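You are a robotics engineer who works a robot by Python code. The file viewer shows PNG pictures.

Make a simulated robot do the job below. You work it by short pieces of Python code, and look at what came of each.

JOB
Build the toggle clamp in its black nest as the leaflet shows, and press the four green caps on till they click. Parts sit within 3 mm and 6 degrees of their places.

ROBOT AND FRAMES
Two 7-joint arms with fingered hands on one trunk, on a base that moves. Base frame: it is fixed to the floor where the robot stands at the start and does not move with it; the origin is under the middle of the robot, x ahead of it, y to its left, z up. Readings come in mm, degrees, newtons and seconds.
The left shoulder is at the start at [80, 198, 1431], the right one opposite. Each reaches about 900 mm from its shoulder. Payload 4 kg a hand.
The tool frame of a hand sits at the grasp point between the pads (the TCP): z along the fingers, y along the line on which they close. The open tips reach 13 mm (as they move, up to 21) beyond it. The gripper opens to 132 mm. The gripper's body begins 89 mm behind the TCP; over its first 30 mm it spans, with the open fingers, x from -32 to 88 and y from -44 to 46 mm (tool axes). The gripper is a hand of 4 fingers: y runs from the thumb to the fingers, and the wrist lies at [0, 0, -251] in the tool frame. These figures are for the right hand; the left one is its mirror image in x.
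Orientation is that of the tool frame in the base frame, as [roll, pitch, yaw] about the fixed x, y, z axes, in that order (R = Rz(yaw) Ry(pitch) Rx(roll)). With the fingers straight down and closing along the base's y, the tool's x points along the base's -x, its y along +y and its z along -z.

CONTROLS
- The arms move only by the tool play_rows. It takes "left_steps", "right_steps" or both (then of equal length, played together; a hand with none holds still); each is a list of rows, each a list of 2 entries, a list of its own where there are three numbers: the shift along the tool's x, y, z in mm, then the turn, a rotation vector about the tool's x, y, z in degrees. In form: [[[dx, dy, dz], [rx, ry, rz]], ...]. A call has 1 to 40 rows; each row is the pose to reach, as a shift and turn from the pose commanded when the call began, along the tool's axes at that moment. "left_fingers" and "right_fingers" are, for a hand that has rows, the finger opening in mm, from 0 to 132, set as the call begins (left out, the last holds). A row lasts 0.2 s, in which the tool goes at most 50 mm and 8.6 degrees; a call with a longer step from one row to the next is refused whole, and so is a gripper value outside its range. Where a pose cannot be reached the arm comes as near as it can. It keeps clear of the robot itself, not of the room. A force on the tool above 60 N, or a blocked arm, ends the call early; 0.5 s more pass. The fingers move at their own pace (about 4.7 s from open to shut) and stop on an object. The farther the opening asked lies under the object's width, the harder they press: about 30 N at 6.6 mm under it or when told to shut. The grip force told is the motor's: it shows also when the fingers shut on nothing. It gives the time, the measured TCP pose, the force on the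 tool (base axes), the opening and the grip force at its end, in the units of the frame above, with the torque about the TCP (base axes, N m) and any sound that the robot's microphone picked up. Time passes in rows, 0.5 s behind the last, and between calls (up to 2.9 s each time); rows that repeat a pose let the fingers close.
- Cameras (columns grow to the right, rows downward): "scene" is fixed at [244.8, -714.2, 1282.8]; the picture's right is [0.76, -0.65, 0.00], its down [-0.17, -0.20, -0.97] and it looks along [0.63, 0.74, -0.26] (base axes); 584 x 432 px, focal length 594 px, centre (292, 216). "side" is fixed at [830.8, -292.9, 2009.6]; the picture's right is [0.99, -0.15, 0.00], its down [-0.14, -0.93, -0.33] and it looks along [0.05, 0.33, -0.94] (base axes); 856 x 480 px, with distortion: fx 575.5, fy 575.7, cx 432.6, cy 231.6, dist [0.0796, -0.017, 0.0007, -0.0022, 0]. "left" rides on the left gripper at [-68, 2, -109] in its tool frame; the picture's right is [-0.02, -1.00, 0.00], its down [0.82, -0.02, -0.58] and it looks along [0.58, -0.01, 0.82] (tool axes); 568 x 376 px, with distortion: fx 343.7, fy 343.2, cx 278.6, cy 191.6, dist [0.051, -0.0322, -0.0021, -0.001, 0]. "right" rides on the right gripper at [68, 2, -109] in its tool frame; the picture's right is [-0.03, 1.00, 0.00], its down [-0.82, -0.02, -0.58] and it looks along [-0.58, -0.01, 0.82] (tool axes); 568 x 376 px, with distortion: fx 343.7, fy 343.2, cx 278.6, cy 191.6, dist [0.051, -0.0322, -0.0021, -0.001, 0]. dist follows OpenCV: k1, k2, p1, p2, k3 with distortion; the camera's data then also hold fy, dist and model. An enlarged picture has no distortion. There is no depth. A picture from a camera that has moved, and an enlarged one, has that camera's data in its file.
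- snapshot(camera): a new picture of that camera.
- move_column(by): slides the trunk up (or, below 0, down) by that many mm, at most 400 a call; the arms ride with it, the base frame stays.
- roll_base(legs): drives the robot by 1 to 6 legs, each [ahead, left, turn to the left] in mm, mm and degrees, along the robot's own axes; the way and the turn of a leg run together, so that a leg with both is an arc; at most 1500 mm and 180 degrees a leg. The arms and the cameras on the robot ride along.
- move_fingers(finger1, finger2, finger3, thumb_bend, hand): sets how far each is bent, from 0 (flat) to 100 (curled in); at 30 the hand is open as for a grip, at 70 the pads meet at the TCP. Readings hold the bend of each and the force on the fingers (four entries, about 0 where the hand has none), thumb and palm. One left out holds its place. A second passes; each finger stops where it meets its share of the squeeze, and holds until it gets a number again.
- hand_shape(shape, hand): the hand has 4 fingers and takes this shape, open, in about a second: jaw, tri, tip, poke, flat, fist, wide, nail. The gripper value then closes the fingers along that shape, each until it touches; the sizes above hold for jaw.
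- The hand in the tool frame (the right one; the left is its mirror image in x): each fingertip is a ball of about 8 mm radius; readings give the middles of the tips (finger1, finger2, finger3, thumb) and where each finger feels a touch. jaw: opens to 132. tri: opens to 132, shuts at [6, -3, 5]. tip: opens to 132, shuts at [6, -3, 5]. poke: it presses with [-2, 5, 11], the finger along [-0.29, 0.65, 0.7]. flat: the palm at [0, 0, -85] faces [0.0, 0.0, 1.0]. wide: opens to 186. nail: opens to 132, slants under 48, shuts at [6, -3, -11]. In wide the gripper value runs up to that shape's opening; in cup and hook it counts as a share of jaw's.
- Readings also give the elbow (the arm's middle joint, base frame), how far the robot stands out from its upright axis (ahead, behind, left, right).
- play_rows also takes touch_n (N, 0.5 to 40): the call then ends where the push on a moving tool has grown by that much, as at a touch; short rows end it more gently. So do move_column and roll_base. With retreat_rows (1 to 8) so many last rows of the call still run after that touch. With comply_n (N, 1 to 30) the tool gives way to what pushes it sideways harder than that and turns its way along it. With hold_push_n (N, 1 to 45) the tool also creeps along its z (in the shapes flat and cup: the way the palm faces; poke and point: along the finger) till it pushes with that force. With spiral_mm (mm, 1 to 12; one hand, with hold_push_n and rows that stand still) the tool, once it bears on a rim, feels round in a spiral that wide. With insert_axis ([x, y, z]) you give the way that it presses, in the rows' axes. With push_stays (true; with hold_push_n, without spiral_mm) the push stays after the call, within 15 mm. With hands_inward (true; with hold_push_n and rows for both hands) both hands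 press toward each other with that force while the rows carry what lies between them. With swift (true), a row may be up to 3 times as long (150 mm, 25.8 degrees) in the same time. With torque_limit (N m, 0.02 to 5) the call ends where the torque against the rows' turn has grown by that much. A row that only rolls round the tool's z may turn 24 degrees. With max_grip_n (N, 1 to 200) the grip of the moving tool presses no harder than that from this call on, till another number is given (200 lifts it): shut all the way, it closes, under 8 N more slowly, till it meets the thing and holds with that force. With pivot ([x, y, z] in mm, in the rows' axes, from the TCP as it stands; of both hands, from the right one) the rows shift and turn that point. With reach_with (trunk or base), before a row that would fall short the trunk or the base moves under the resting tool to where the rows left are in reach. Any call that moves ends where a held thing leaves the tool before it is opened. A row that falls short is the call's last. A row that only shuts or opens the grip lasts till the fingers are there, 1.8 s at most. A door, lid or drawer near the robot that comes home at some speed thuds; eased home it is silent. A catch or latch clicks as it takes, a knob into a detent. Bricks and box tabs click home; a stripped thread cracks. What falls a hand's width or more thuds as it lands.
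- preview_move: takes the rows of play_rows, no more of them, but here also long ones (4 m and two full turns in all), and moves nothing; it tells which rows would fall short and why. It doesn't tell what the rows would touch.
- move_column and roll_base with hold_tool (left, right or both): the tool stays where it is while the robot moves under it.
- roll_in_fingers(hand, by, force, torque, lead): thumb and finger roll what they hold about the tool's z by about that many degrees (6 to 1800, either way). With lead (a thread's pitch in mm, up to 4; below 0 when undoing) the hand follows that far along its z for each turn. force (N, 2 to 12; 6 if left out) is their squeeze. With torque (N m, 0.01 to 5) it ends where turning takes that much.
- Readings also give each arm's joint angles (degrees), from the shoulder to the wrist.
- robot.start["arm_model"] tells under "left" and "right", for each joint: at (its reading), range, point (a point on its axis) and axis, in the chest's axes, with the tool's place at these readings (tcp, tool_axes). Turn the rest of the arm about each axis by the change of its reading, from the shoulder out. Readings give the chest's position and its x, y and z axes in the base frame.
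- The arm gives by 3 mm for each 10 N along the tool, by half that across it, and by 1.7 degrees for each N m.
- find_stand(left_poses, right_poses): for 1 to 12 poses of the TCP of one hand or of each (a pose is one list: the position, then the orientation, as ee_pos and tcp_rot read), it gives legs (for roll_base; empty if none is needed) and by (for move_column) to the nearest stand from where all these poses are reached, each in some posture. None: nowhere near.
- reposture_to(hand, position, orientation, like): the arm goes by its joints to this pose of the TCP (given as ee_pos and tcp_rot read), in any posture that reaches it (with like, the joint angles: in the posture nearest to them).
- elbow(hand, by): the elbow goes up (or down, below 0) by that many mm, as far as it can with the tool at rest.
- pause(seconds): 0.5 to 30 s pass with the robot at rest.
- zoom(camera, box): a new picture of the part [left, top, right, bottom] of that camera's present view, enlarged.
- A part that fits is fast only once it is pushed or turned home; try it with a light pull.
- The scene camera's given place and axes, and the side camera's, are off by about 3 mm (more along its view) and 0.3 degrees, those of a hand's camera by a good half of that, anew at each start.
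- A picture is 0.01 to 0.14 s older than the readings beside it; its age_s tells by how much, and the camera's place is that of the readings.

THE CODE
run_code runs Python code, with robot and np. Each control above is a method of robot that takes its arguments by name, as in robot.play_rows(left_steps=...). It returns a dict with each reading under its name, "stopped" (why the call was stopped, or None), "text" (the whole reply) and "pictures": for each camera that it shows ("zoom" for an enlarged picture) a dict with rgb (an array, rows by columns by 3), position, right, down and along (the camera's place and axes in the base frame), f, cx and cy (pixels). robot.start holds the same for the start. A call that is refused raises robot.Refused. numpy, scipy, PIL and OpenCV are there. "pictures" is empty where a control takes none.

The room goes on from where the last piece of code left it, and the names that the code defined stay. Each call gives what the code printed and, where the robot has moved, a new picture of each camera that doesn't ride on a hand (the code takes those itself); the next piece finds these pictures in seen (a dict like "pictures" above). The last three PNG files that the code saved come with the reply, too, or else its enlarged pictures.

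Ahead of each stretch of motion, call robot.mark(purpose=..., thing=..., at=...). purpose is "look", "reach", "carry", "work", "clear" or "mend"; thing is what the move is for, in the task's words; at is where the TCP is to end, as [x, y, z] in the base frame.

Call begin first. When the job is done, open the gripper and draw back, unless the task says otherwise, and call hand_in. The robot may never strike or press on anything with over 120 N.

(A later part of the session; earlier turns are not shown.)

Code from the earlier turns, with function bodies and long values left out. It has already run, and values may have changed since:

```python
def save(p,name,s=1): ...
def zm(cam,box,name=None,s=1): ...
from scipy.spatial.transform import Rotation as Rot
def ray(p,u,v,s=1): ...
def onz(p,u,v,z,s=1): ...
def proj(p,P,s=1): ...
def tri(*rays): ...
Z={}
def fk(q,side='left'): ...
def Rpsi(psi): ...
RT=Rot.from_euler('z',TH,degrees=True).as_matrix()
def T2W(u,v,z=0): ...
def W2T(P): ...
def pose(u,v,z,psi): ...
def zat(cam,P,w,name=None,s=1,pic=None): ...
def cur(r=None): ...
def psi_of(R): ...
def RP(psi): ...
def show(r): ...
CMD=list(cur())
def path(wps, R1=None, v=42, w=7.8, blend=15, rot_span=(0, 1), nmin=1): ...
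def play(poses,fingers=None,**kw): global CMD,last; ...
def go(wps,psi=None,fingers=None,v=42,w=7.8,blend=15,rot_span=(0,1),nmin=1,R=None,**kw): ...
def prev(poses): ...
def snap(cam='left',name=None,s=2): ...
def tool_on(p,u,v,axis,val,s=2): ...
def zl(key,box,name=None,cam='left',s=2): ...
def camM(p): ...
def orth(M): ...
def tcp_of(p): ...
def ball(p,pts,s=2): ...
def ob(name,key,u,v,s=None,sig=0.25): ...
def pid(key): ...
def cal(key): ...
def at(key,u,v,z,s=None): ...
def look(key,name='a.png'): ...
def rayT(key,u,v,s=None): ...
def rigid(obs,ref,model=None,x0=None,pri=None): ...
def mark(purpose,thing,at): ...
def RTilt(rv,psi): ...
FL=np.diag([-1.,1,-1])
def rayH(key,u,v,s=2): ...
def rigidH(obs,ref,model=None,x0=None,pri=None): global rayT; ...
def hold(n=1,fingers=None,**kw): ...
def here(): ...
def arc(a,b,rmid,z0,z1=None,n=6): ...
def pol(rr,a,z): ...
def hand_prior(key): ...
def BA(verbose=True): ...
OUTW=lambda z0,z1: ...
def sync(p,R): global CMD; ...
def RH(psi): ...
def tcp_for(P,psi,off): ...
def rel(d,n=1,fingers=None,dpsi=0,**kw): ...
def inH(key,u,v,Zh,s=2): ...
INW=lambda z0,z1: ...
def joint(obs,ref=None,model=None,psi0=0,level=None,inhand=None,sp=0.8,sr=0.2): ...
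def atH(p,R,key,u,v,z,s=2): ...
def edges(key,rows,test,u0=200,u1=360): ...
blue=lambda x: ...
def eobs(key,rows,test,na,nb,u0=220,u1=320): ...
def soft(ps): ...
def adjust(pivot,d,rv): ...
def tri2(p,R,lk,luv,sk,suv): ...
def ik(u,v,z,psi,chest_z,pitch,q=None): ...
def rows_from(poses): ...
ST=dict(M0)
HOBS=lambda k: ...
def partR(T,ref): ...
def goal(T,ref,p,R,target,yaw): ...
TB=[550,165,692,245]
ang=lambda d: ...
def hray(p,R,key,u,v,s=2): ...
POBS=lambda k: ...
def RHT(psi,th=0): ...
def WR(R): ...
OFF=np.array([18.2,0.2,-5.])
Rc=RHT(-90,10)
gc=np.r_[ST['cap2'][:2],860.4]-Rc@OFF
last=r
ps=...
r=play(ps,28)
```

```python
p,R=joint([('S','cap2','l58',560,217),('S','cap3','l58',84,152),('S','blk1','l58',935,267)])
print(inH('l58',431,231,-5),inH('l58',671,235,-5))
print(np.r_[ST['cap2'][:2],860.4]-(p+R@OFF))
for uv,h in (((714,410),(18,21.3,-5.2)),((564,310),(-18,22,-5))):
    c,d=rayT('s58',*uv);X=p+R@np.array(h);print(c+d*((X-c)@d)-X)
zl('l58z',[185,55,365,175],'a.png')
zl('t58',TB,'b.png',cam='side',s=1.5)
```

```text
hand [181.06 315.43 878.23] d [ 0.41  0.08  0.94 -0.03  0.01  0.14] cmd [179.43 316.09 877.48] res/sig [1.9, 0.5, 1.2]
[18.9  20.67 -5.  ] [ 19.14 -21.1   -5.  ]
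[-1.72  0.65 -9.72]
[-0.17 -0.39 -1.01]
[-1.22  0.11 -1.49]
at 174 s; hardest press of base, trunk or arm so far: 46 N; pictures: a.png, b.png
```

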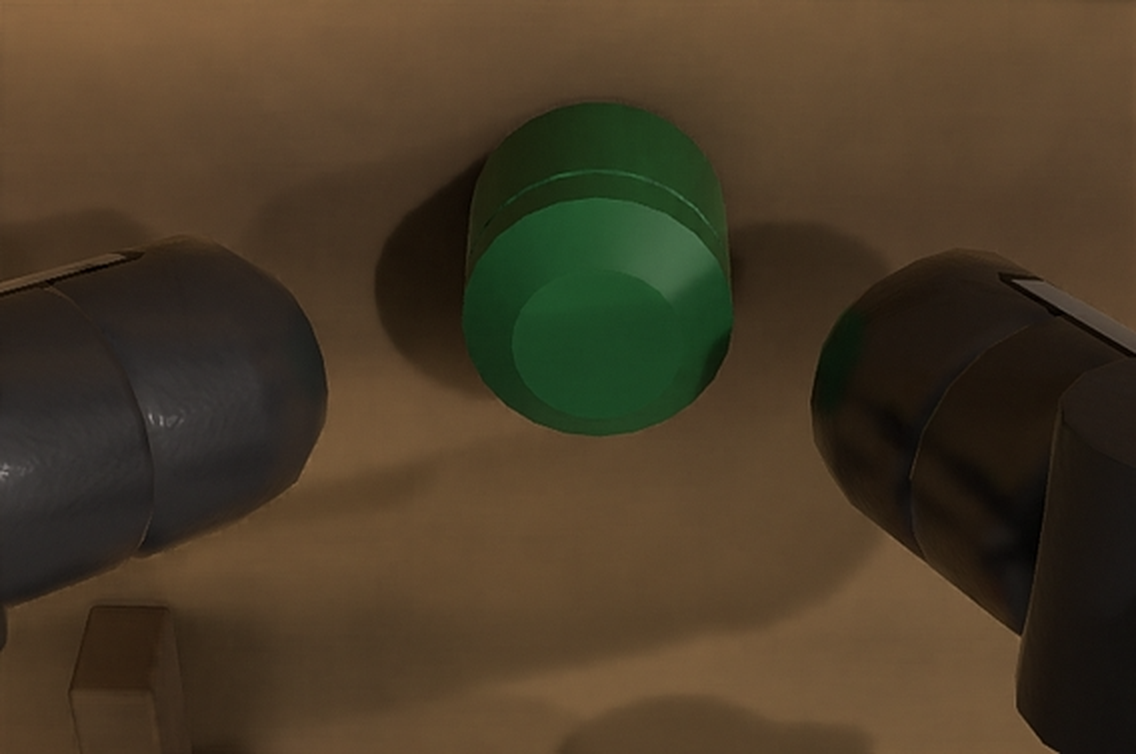

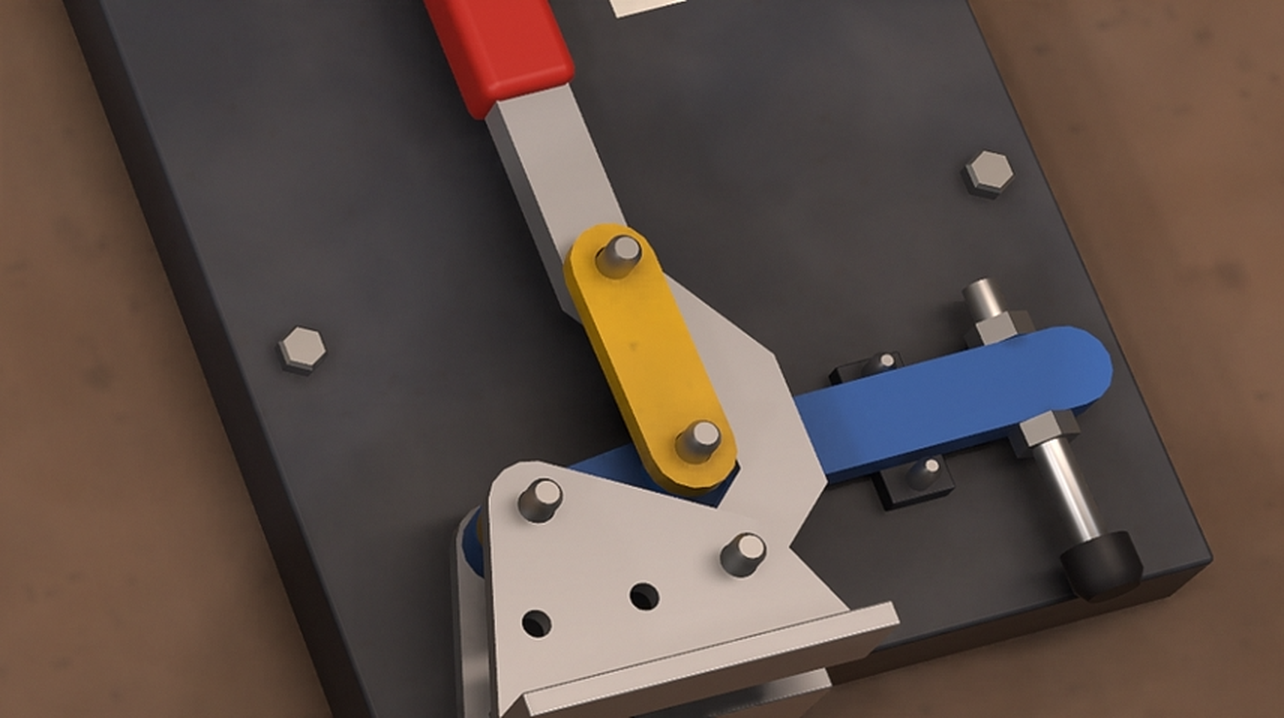

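```python
print(inH('l58z',328,392,-5),inH('l58z',811,402,-5))
for z in (877.0,877.4,878.2):
    pp=np.r_[p[:2],z];cc=atH(pp,R,'l58z',596,344,863.15);print(cc,np.r_[cc[:2],860.4]-(pp+R@OFF))
pp=np.r_[p[:2],877.4]
cc=atH(pp,R,'l58z',596,344,863.15)
print('top dia',np.linalg.norm(atH(pp,R,'l58z',513,343,863.15)-atH(pp,R,'l58z',680,346,863.15)))
for z in (859.5,860,860.5): print(z,(atH(pp,R,'l58z',601,198,z)+atH(pp,R,'l58z',596,435,z))/2-cc,np.linalg.norm(atH(pp,R,'l58z',463,315,z)-atH(pp,R,'l58z',733,320,z)))
for k,uv in dict(A=(545,493),B=(750,548),C=(705,434),D=(625,248),boltL=(303,348),boltR=(990,171)).items(): print(k,at('t58',*uv,ST[k][2])-ST[k])
```

```text
[18.17 13.2  -5.  ] [ 18.18 -13.62  -5.  ]
[179.5  298.59 863.15] [-1.85  0.2  -8.49]
[179.49 298.84 863.15] [-1.85  0.45 -8.89]
[179.48 299.34 863.15] [-1.86  0.95 -9.69]
top dia 9.630642820123478
859.5 [-0.15  0.77 -3.65] 15.929781773325773
860 [-0.14  0.47 -3.15] 15.859146242060499
860.5 [-0.13  0.16 -2.65] 15.78851071079525
A [-0.33 -0.54  0.  ]
B [-0.4  -0.39  0.  ]
C [-0.05 -0.11  0.  ]
D [-0.08  0.37  0.  ]
boltL [-0.52 -0.38  0.  ]
boltR [-0.53  0.04  0.  ]
at 174 s; hardest press of base, trunk or arm so far: 46 N; pictures: none, as the robot has not moved
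```

```python
OFF=np.array([18.2,-0.1,-5.])
p0,R0=CMD
r=play([(p0+RT@np.array(d),R0) for d in [(-1.1,0.3,-4),(-1.55,0.45,-7.7),(-1.55,0.45,-9.0)]])
r=hold(3,0,max_grip_n=7)
look('l59','a.png')
zl('s59',[118,262,215,334],'b.png',cam='scene')
zl('l59z',[185,55,365,175],'c.png')
```

```text
t 174.7 T [178.93 316.23 868.4 ] psi -89.90 tilt [-0.02  9.95] F [-0.85 -0.4   0.2 ] M [-0.01 -0.05  0.  ] gap 28.4 grip 0.1 stop None
  tips [[-17.9, 20.7, 5.5], [18.0, 22.2, 5.0], [18.2, -21.9, 5.3], [-18.8, -21.7, 5.1]] ff [0.1, 0.0, 0.0, 0.0, 0.1, 0.0] q [75.4, -13.5, 64.1, 51.6, 43.3, -114.6, -83.1]
   ["left joints allow a turn about the tool's z of: [90.0, -260.0]", 'hardest press of base, trunk or arm so far: 46 N', 'stops so far: 1']
  cmd [177.88 316.54 868.48] -90.00
t 176.7 T [178.63 316.26 868.8 ] psi -89.90 tilt [-0.02 10.05] F [-0.07 -0.6  -0.1 ] M [-0.03  0.   -0.01] gap 6.1 grip 7.2 stop None
  tips [[-18.7, 15.3, 5.0], [17.4, 5.9, 4.6], [18.0, -4.7, 4.6], [-18.5, -11.7, 4.7]] ff [6.2, 0.0, 0.0, 0.1, 6.2, 0.1] q [75.4, -13.6, 64.2, 51.7, 43.3, -114.6, -83.1]
   ['left_mean force: [0.04, -0.13, 0.21]', 'left_touch: [[-18.6, 8.5, 5.1], -, -, [-18.8, -5.8, 5.3]]', 'right_mean force: [-0.12, -0.1, -0.04]', "left joints allow a turn about the tool's z of: [90.0, -260.0]", 'hardest press of base, trunk or arm so far: 46 N', 'stops so far: 1']
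  cmd [177.88 316.54 868.48] -90.00
tcp [178.09 317.09 869.4 ] psi -89.85 tilt [ 0.01 10.09] cmd [177.88 316.54 868.48]
at 177 s; hardest press of base, trunk or arm so far: 46 N; pictures: scene, side, a.png, b.png, c.png
```

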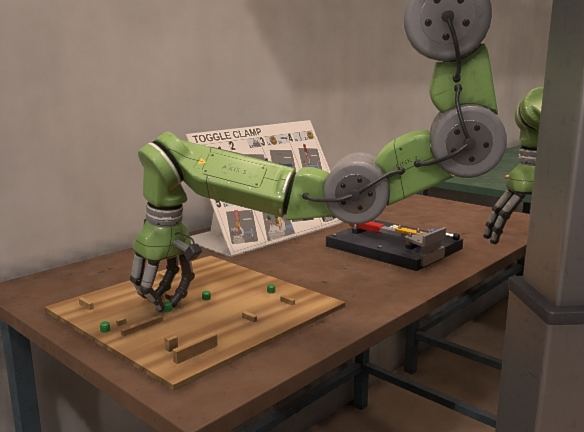

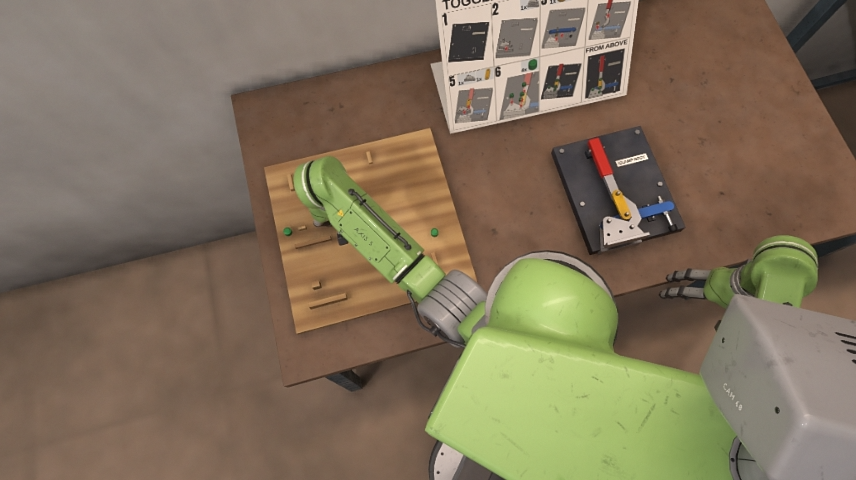

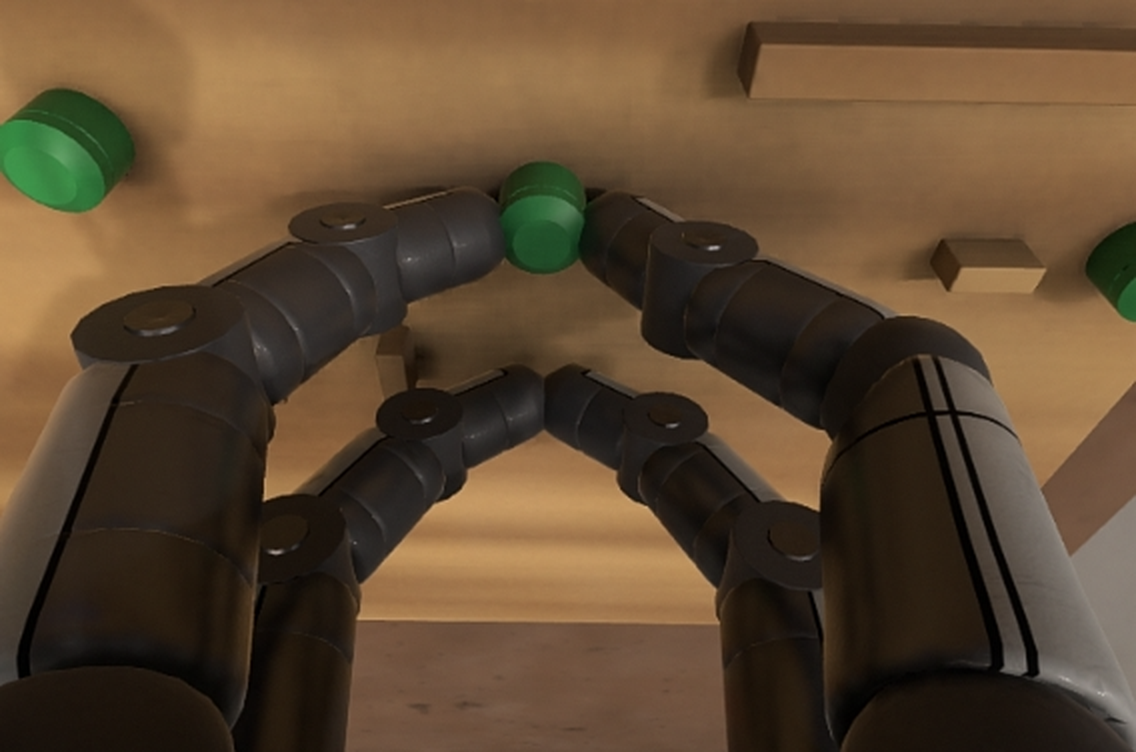

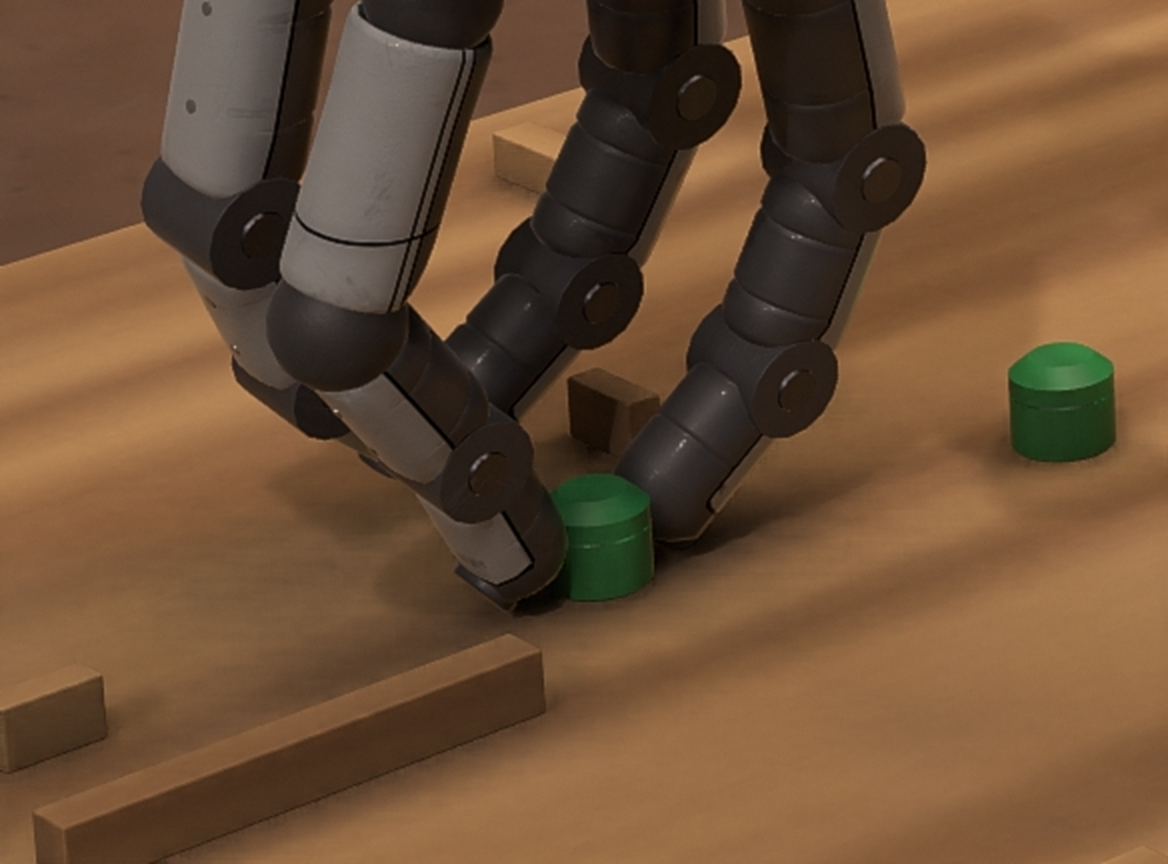

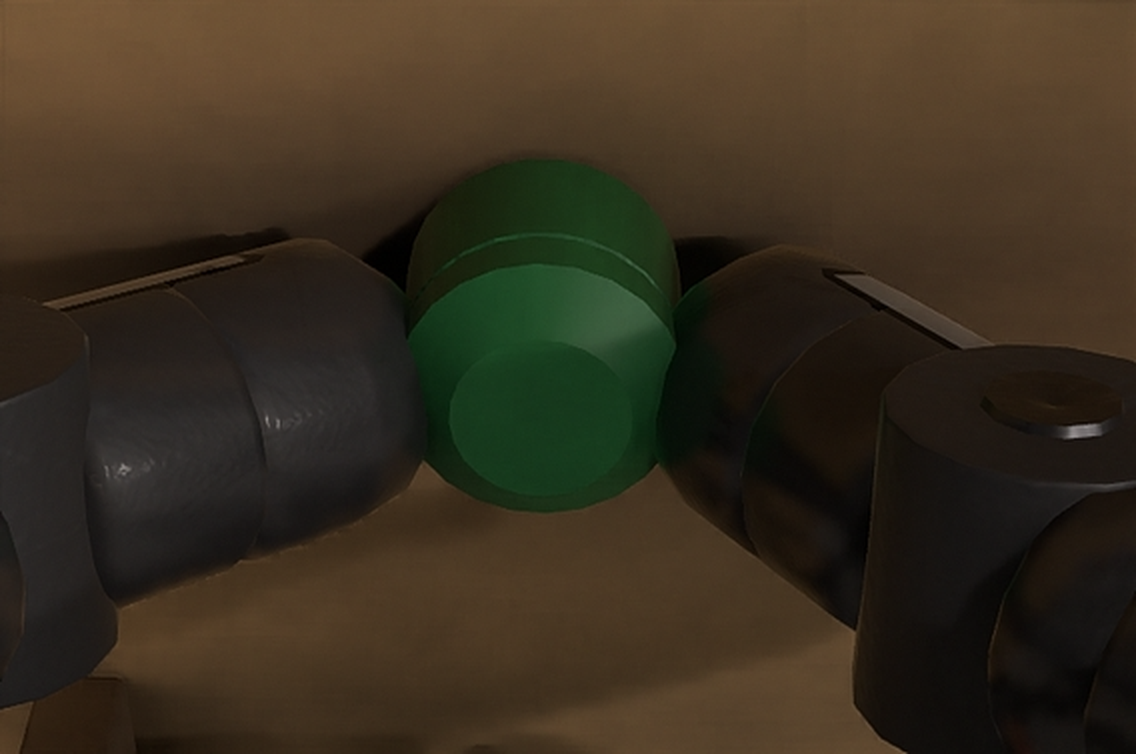

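```python
CB=[185,55,365,175]
p,R=joint([('S','cap3','l59',39,173),('S','blk1','l59',950,291),('L',(1,298.9,863.15),'l59z',541,418)])
top=atH(p,R,'l59z',541,418,863.15);print(top,atH(p,R,'l59z',548,158,848.5))
capH=R.T@(top-p);botH=R.T@(top-[0,0,14.65]-p);edgeH=R.T@(atH(p,R,'l59z',548,158,848.5)-p);print(capH,botH,edgeH)
Z['t59']=robot.snapshot(camera='side')['pictures']['side'];Z['t59']['r']=last
print(at('t59',449*1.5,132*1.5,843),at('t59',627*1.5,95*1.5,843))
Rc2=R
gB=np.r_[ST['B'][:2],905.3]-R@botH;print(gB)
h=here()
ps=soft(path([h+[0,0,40],pol(455,102,935),pol(450,78,946),pol(450,58,950),pol(440,43,950),gB+[0,0,22],gB+[0,0,5]],None,v=38))
print(len(ps));prev(ps)
```

```text
hand [179.26 316.59 868.43] d [ 0.9  -0.08 -0.67  0.   -0.09  0.07] cmd [177.88 316.54 868.48] res/sig [0.6, 0.4, 0.7]
[180.67 299.09 863.15] [180.67 291.54 848.5 ]
[18.17  1.33 -2.12] [ 20.74   1.31 -16.55] [ 28.17   1.29 -15.22]
[459.72 454.56 843.  ] [882.06 437.69 843.  ]
[747.53 134.72 925.23]
23
every row is in reach
left fingertips at the last pose, as now bent (base frame): [[1304.0, 45.0, 922.0], [1292.0, 79.0, 929.0], [1281.0, 78.0, 929.0], [1278.0, 41.0, 922.0]]
at 177 s; hardest press of base, trunk or arm so far: 46 N; pictures: scene, side
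```

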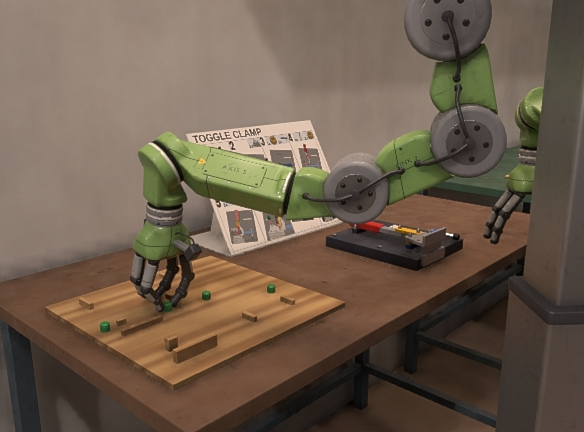

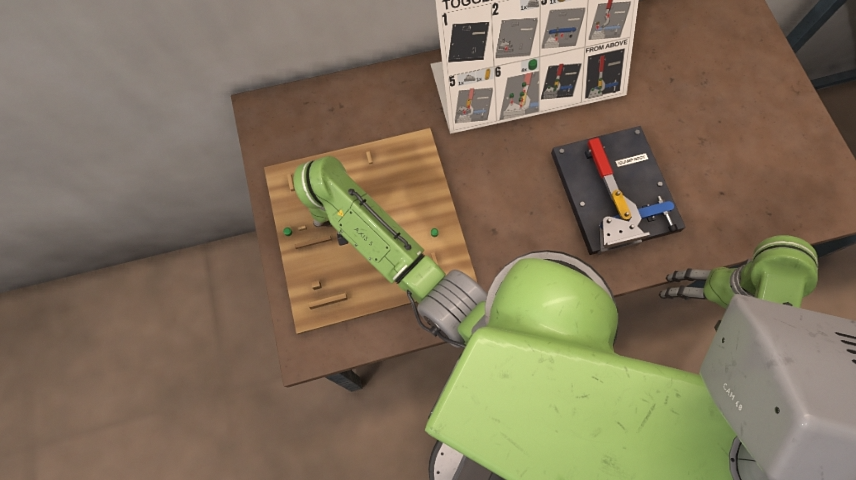

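```python
sync(p,R);h=here()
mark('carry','green cap',gB-[0,0,8])
ps=soft(path([h+[0,0,40],pol(455,102,935),pol(450,78,946),pol(450,58,950),pol(440,43,950),gB+[0,1,22],gB+[0,1,5.5]],None,v=38))
r=play(ps,max_grip_n=9)
look('l60','a.png')
zl('s60',[375,195,472,267],'b.png',cam='scene')
zl('l60z',CB,'c.png')
```

```text
t 181.6 T [746.17 130.7  929.8 ] psi -89.90 tilt [-0.02 10.15] F [-0.24 -0.37 -0.7 ] M [-0.02 -0.04  0.  ] gap 6.1 grip 9.0 stop None
  tips [[-18.7, 15.3, 5.0], [17.4, 5.9, 4.6], [18.0, -4.7, 4.6], [-18.5, -11.7, 4.7]] ff [7.7, 0.1, 0.1, 0.1, 7.6, 0.0] q [-20.2, -30.2, 93.0, 41.3, 33.7, -123.5, 14.8]
   ['left_touch: [[-18.0, 8.3, 4.4], -, -, [-18.5, -6.1, 5.3]]', "left joints allow a turn about the tool's z of: [210.0, -150.0]", 'hardest press of base, trunk or arm so far: 46 N', 'stops so far: 1']
  cmd [747.53 135.72 930.73] -89.79
tcp [747.38 132.04 931.05] psi -89.83 tilt [-0.1  10.06] cmd [747.53 135.72 930.73]
at 182 s; hardest press of base, trunk or arm so far: 46 N; pictures: scene, side, a.png, b.png, c.png
```

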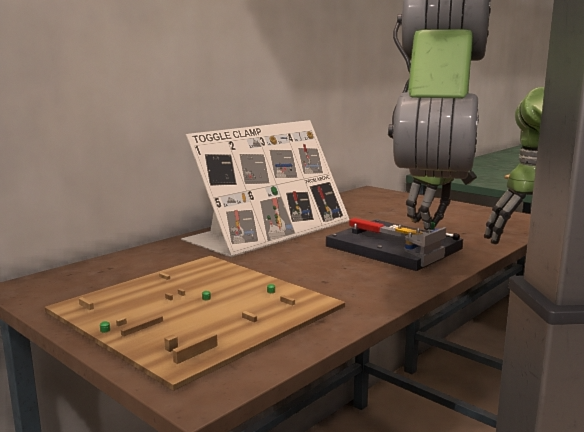

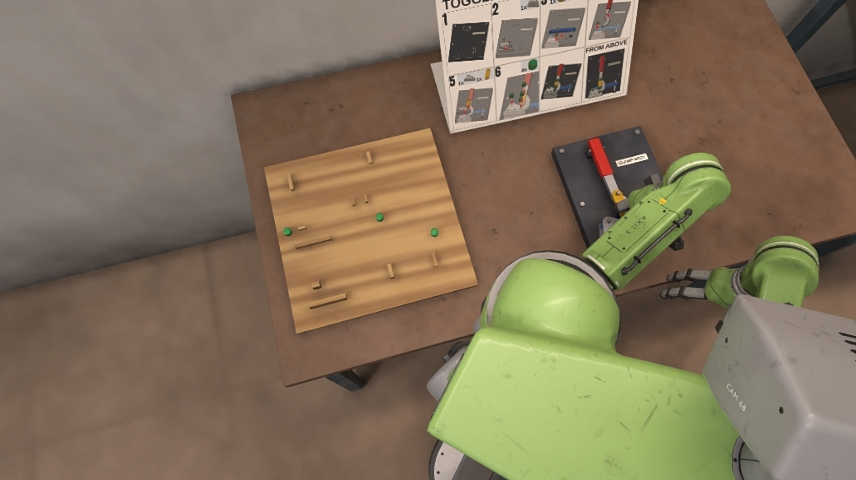

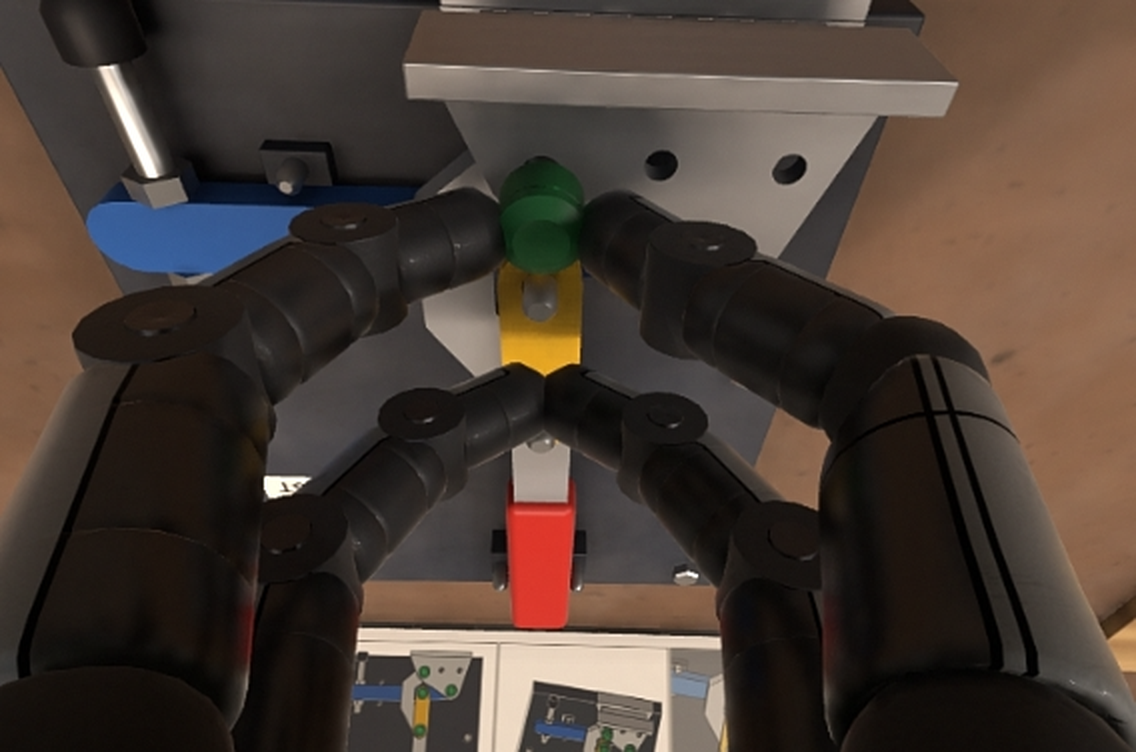

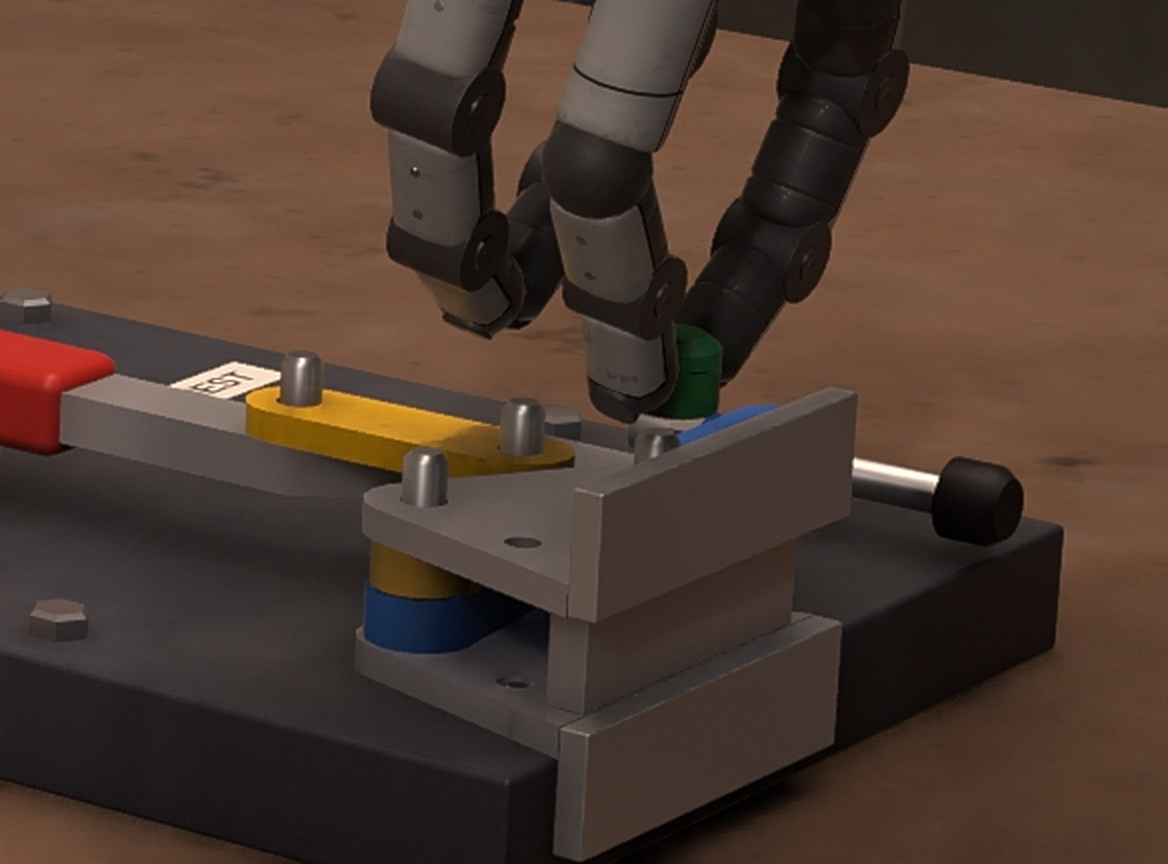

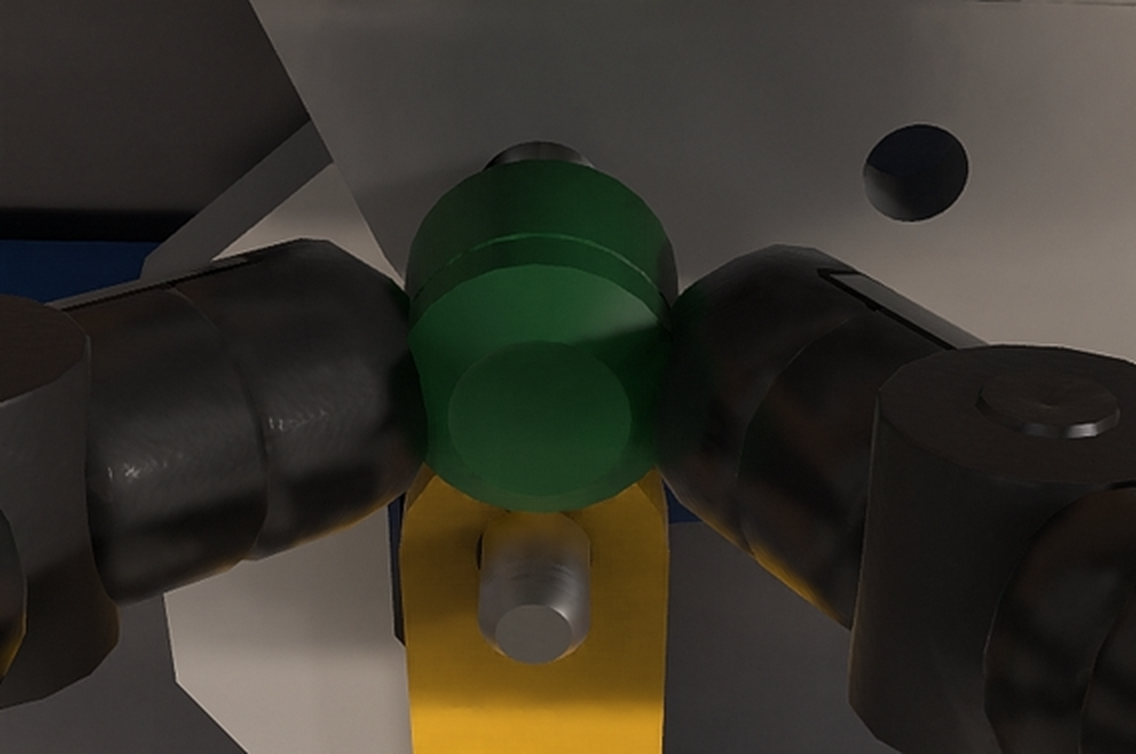

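```python
p,R=joint([('S','D','l60',541,447),('S','C','l60z',533,633),('S','na2','l60',286,187),('S','nh1','l60',578,587),('S','nh2','l60',498,586)])
print('bot',p+R@botH-ST['B'],'B front',atH(p,R,'l60z',540,142,895.7)-ST['B'])
def sres(key,u,v,X):
    c,d=rayT(key,u,v);n=np.cross(d,[0,0,1]);n/=np.linalg.norm(n);return float((c-X)@n),n
print(sres('s60',721,385,p+R@botH),sres('s60',657,434,ST['B']))
c,d=rayT('s60',677,418);X=p+R@botH-8*np.r_[d[:2]/np.linalg.norm(d[:2]),0];print(c+d*((X-c)@d)-X)
for nm,uv in dict(ph1=(661,165),ph2=(790,169)).items(): print(nm,atH(p,R,'l60',*uv,895.7))
print(at('t58',644,596,895.7),at('t58',537,623,895.7))
```

```text
hand [746.87 130.99 930.49] d [ 0.1  -0.38  0.06  0.58  0.04  0.15] cmd [747.53 135.72 930.73] res/sig [2.0, 0.3, 0.1, 2.7, 2.8]
bot [-0.7  -3.51  5.06] B front [ 0.01 -4.32 -9.6 ]
(8.189750047168012, array([ 0.48, -0.88,  0.  ])) (0.11751580935643918, array([ 0.49, -0.87,  0.  ]))
[ 0.53 -0.58  0.63]
ph1 [724.87 114.12 895.7 ]
ph2 [698.76 114.43 895.7 ]
[725.31 114.71 895.7 ] [699.53 114.98 895.7 ]
at 182 s; hardest press of base, trunk or arm so far: 46 N; pictures: none, as the robot has not moved
```

```python
ST['ph1']=np.array([724.87,114.12,895.7]);ST['ph2']=np.array([698.76,114.43,895.7])
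p0,R0=CMD
ds=[(0.45,2.2,-0.8),(0.7,3.55,-2.2)]+[(0.7,3.55,z) for z in (-4,-6,-8,-10,-12,-14)]
r=play([(p0+RT@np.array(d),R0) for d in ds],touch_n=2.5)
look('l61','a.png')
zl('s61',[375,195,472,267],'b.png',cam='scene')
zl('l61z',CB,'c.png')
```

```text
t 183.5 T [747.26 134.91 917.1 ] psi -89.90 tilt [-0.02 10.05] F [ 0.26 -0.33  1.5 ] M [ 0.    0.   -0.02] gap 6.2 grip 9.3 stop None
  tips [[-18.7, 15.3, 5.0], [17.4, 5.9, 4.6], [18.0, -4.7, 4.6], [-18.5, -11.7, 4.7]] ff [8.2, 0.0, 0.0, 0.1, 8.3, 0.0] q [-19.7, -29.2, 90.6, 41.2, 32.3, -121.0, 13.1]
   ['left_touch: [[-18.6, 9.1, 5.6], -, -, [-18.7, -5.6, 5.6]]', "left joints allow a turn about the tool's z of: [210.0, -160.0]", 'hardest press of base, trunk or arm so far: 46 N', 'stops so far: 1']
  cmd [748.23 139.27 916.73] -89.79
tcp [748.75 134.36 916.99] psi -89.83 tilt [-0.04 10.09] cmd [748.23 139.27 916.73]
at 184 s; hardest press of base, trunk or arm so far: 46 N; pictures: scene, side, a.png, b.png, c.png
```

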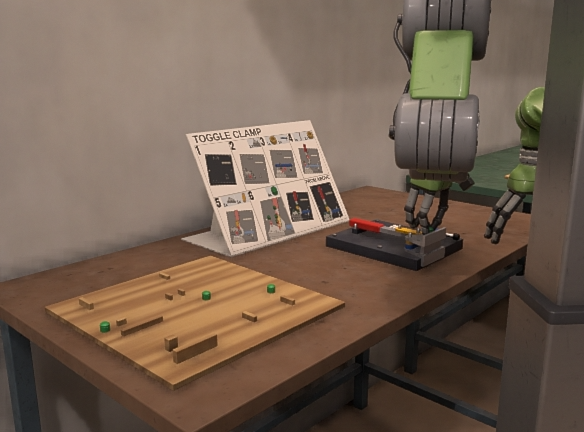

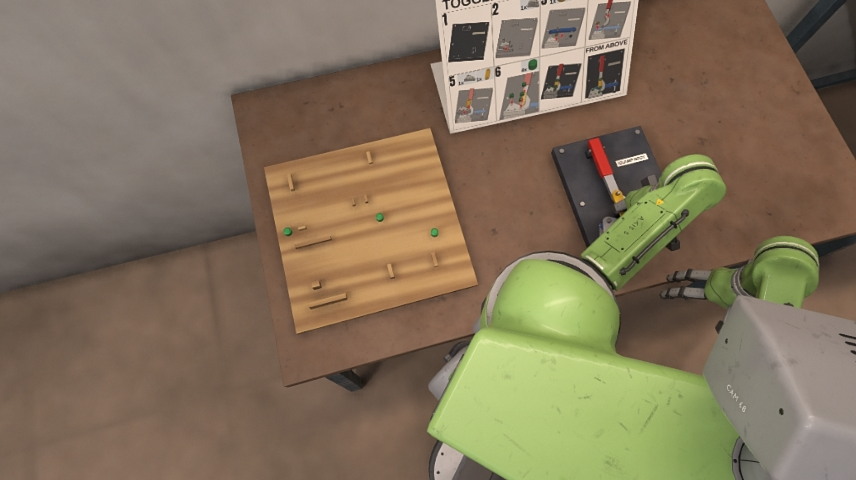

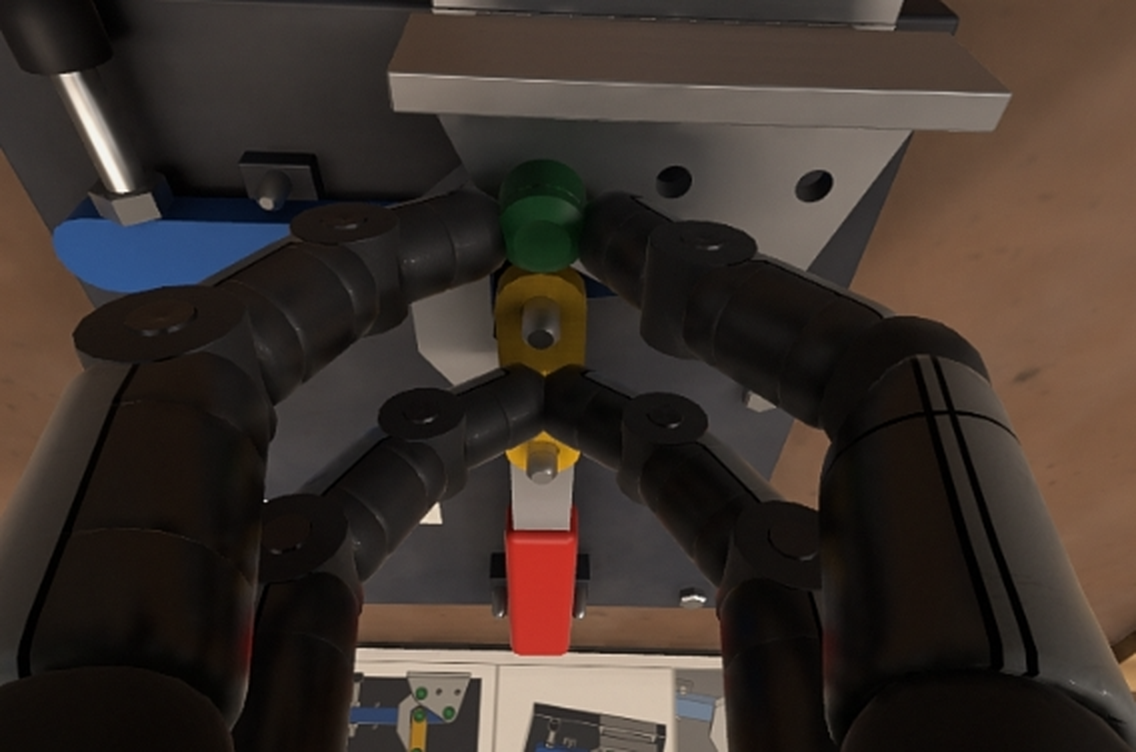

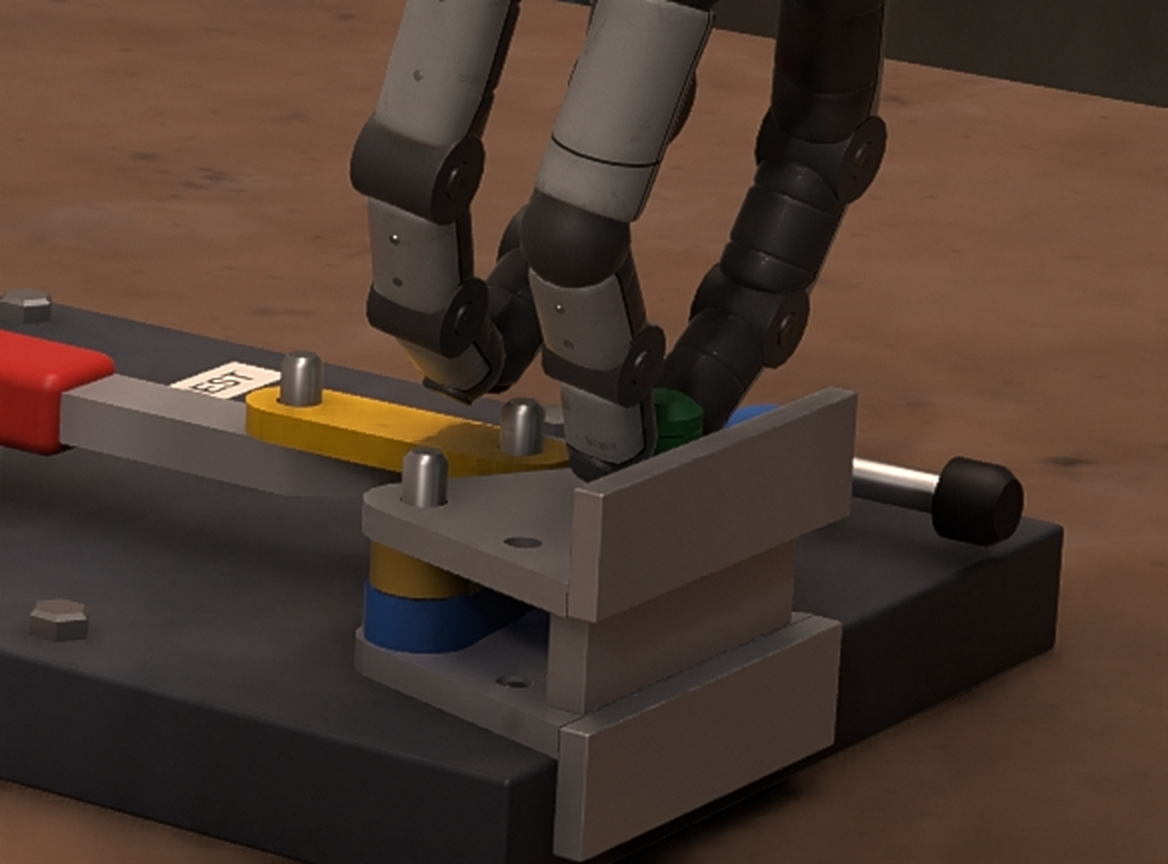

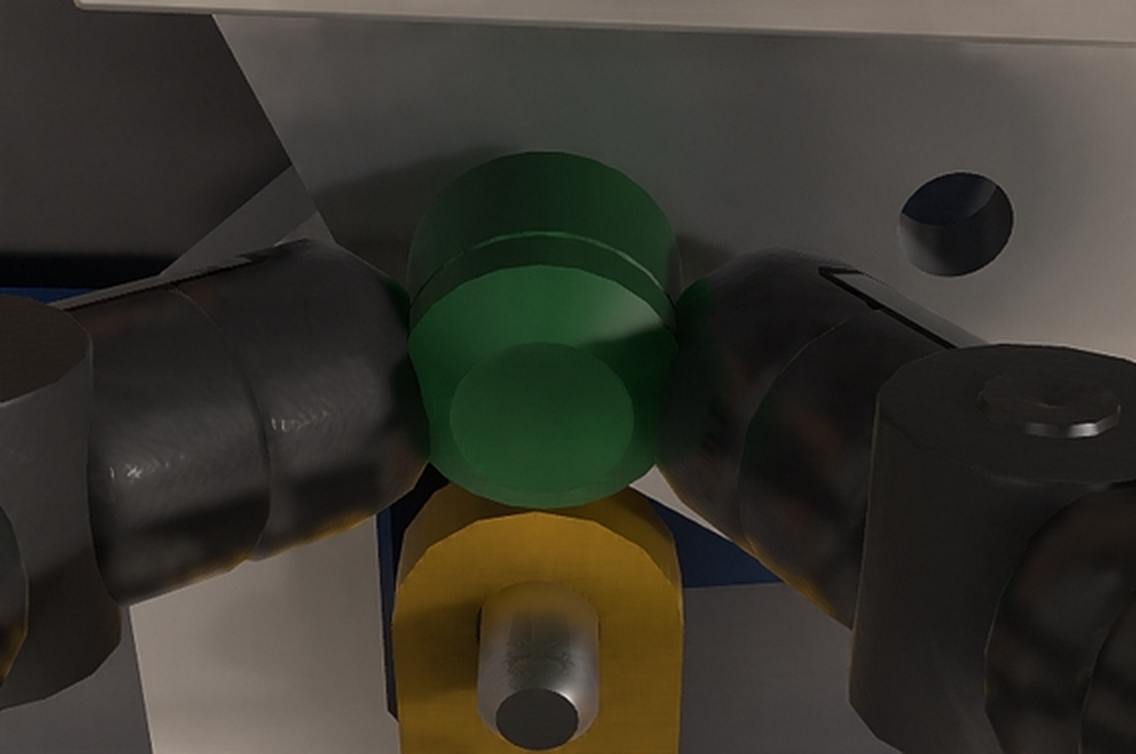

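```python
mark('work','green cap',gB-[0,0,9.5])
p0,R0=CMD
ax=[float(x) for x in R0.T@np.array([0,0,-1.])];print(ax)
q=(p0+RT@np.array([0,-0.6,0]),R0)
try:
    r=play([q]*6,hold_push_n=22,insert_axis=ax,max_grip_n=22)
except robot.Refused as e: print('refused',e)
look('l62','a.png')
zl('s62',[375,195,472,267],'b.png',cam='scene')
zl('l62z',CB,'c.png')
```

```text
[-0.1758241821574732, -0.0018468726205156762, 0.9844198525172982]
t 184.9 T [747.07 135.93 915.  ] psi -90.00 tilt [0.2  9.75] F [-4.64 -0.07 21.3 ] M [-0.44  0.07 -0.06] gap 6.6 grip 22.5 stop None
  tips [[-17.8, 14.5, 3.8], [17.8, 5.1, 3.9], [18.4, -3.9, 4.0], [-19.1, -11.2, 3.4]] ff [27.4, 0.1, 0.0, 0.0, 35.4, 0.0] q [-19.3, -28.6, 89.8, 40.9, 32.4, -120.2, 12.3]
   ['left_mean force: [-4.03, -0.53, 18.55]', 'left_touch: [[-19.6, 9.9, 6.2], -, -, [-20.1, -7.7, 7.7]]', 'right_mean force: [0.14, -0.09, -0.12]', "left joints allow a turn about the tool's z of: [190.0, -160.0]", 'hardest press of base, trunk or arm so far: 46 N', 'stops so far: 1']
  cmd [747.07 135.93 915.  ] -90.00
tcp [747.34 134.55 915.49] psi -89.84 tilt [0.27 9.76] cmd [747.07 135.93 915.  ]
at 185 s; hardest press of base, trunk or arm so far: 46 N; pictures: scene, side, a.png, b.png, c.png
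```

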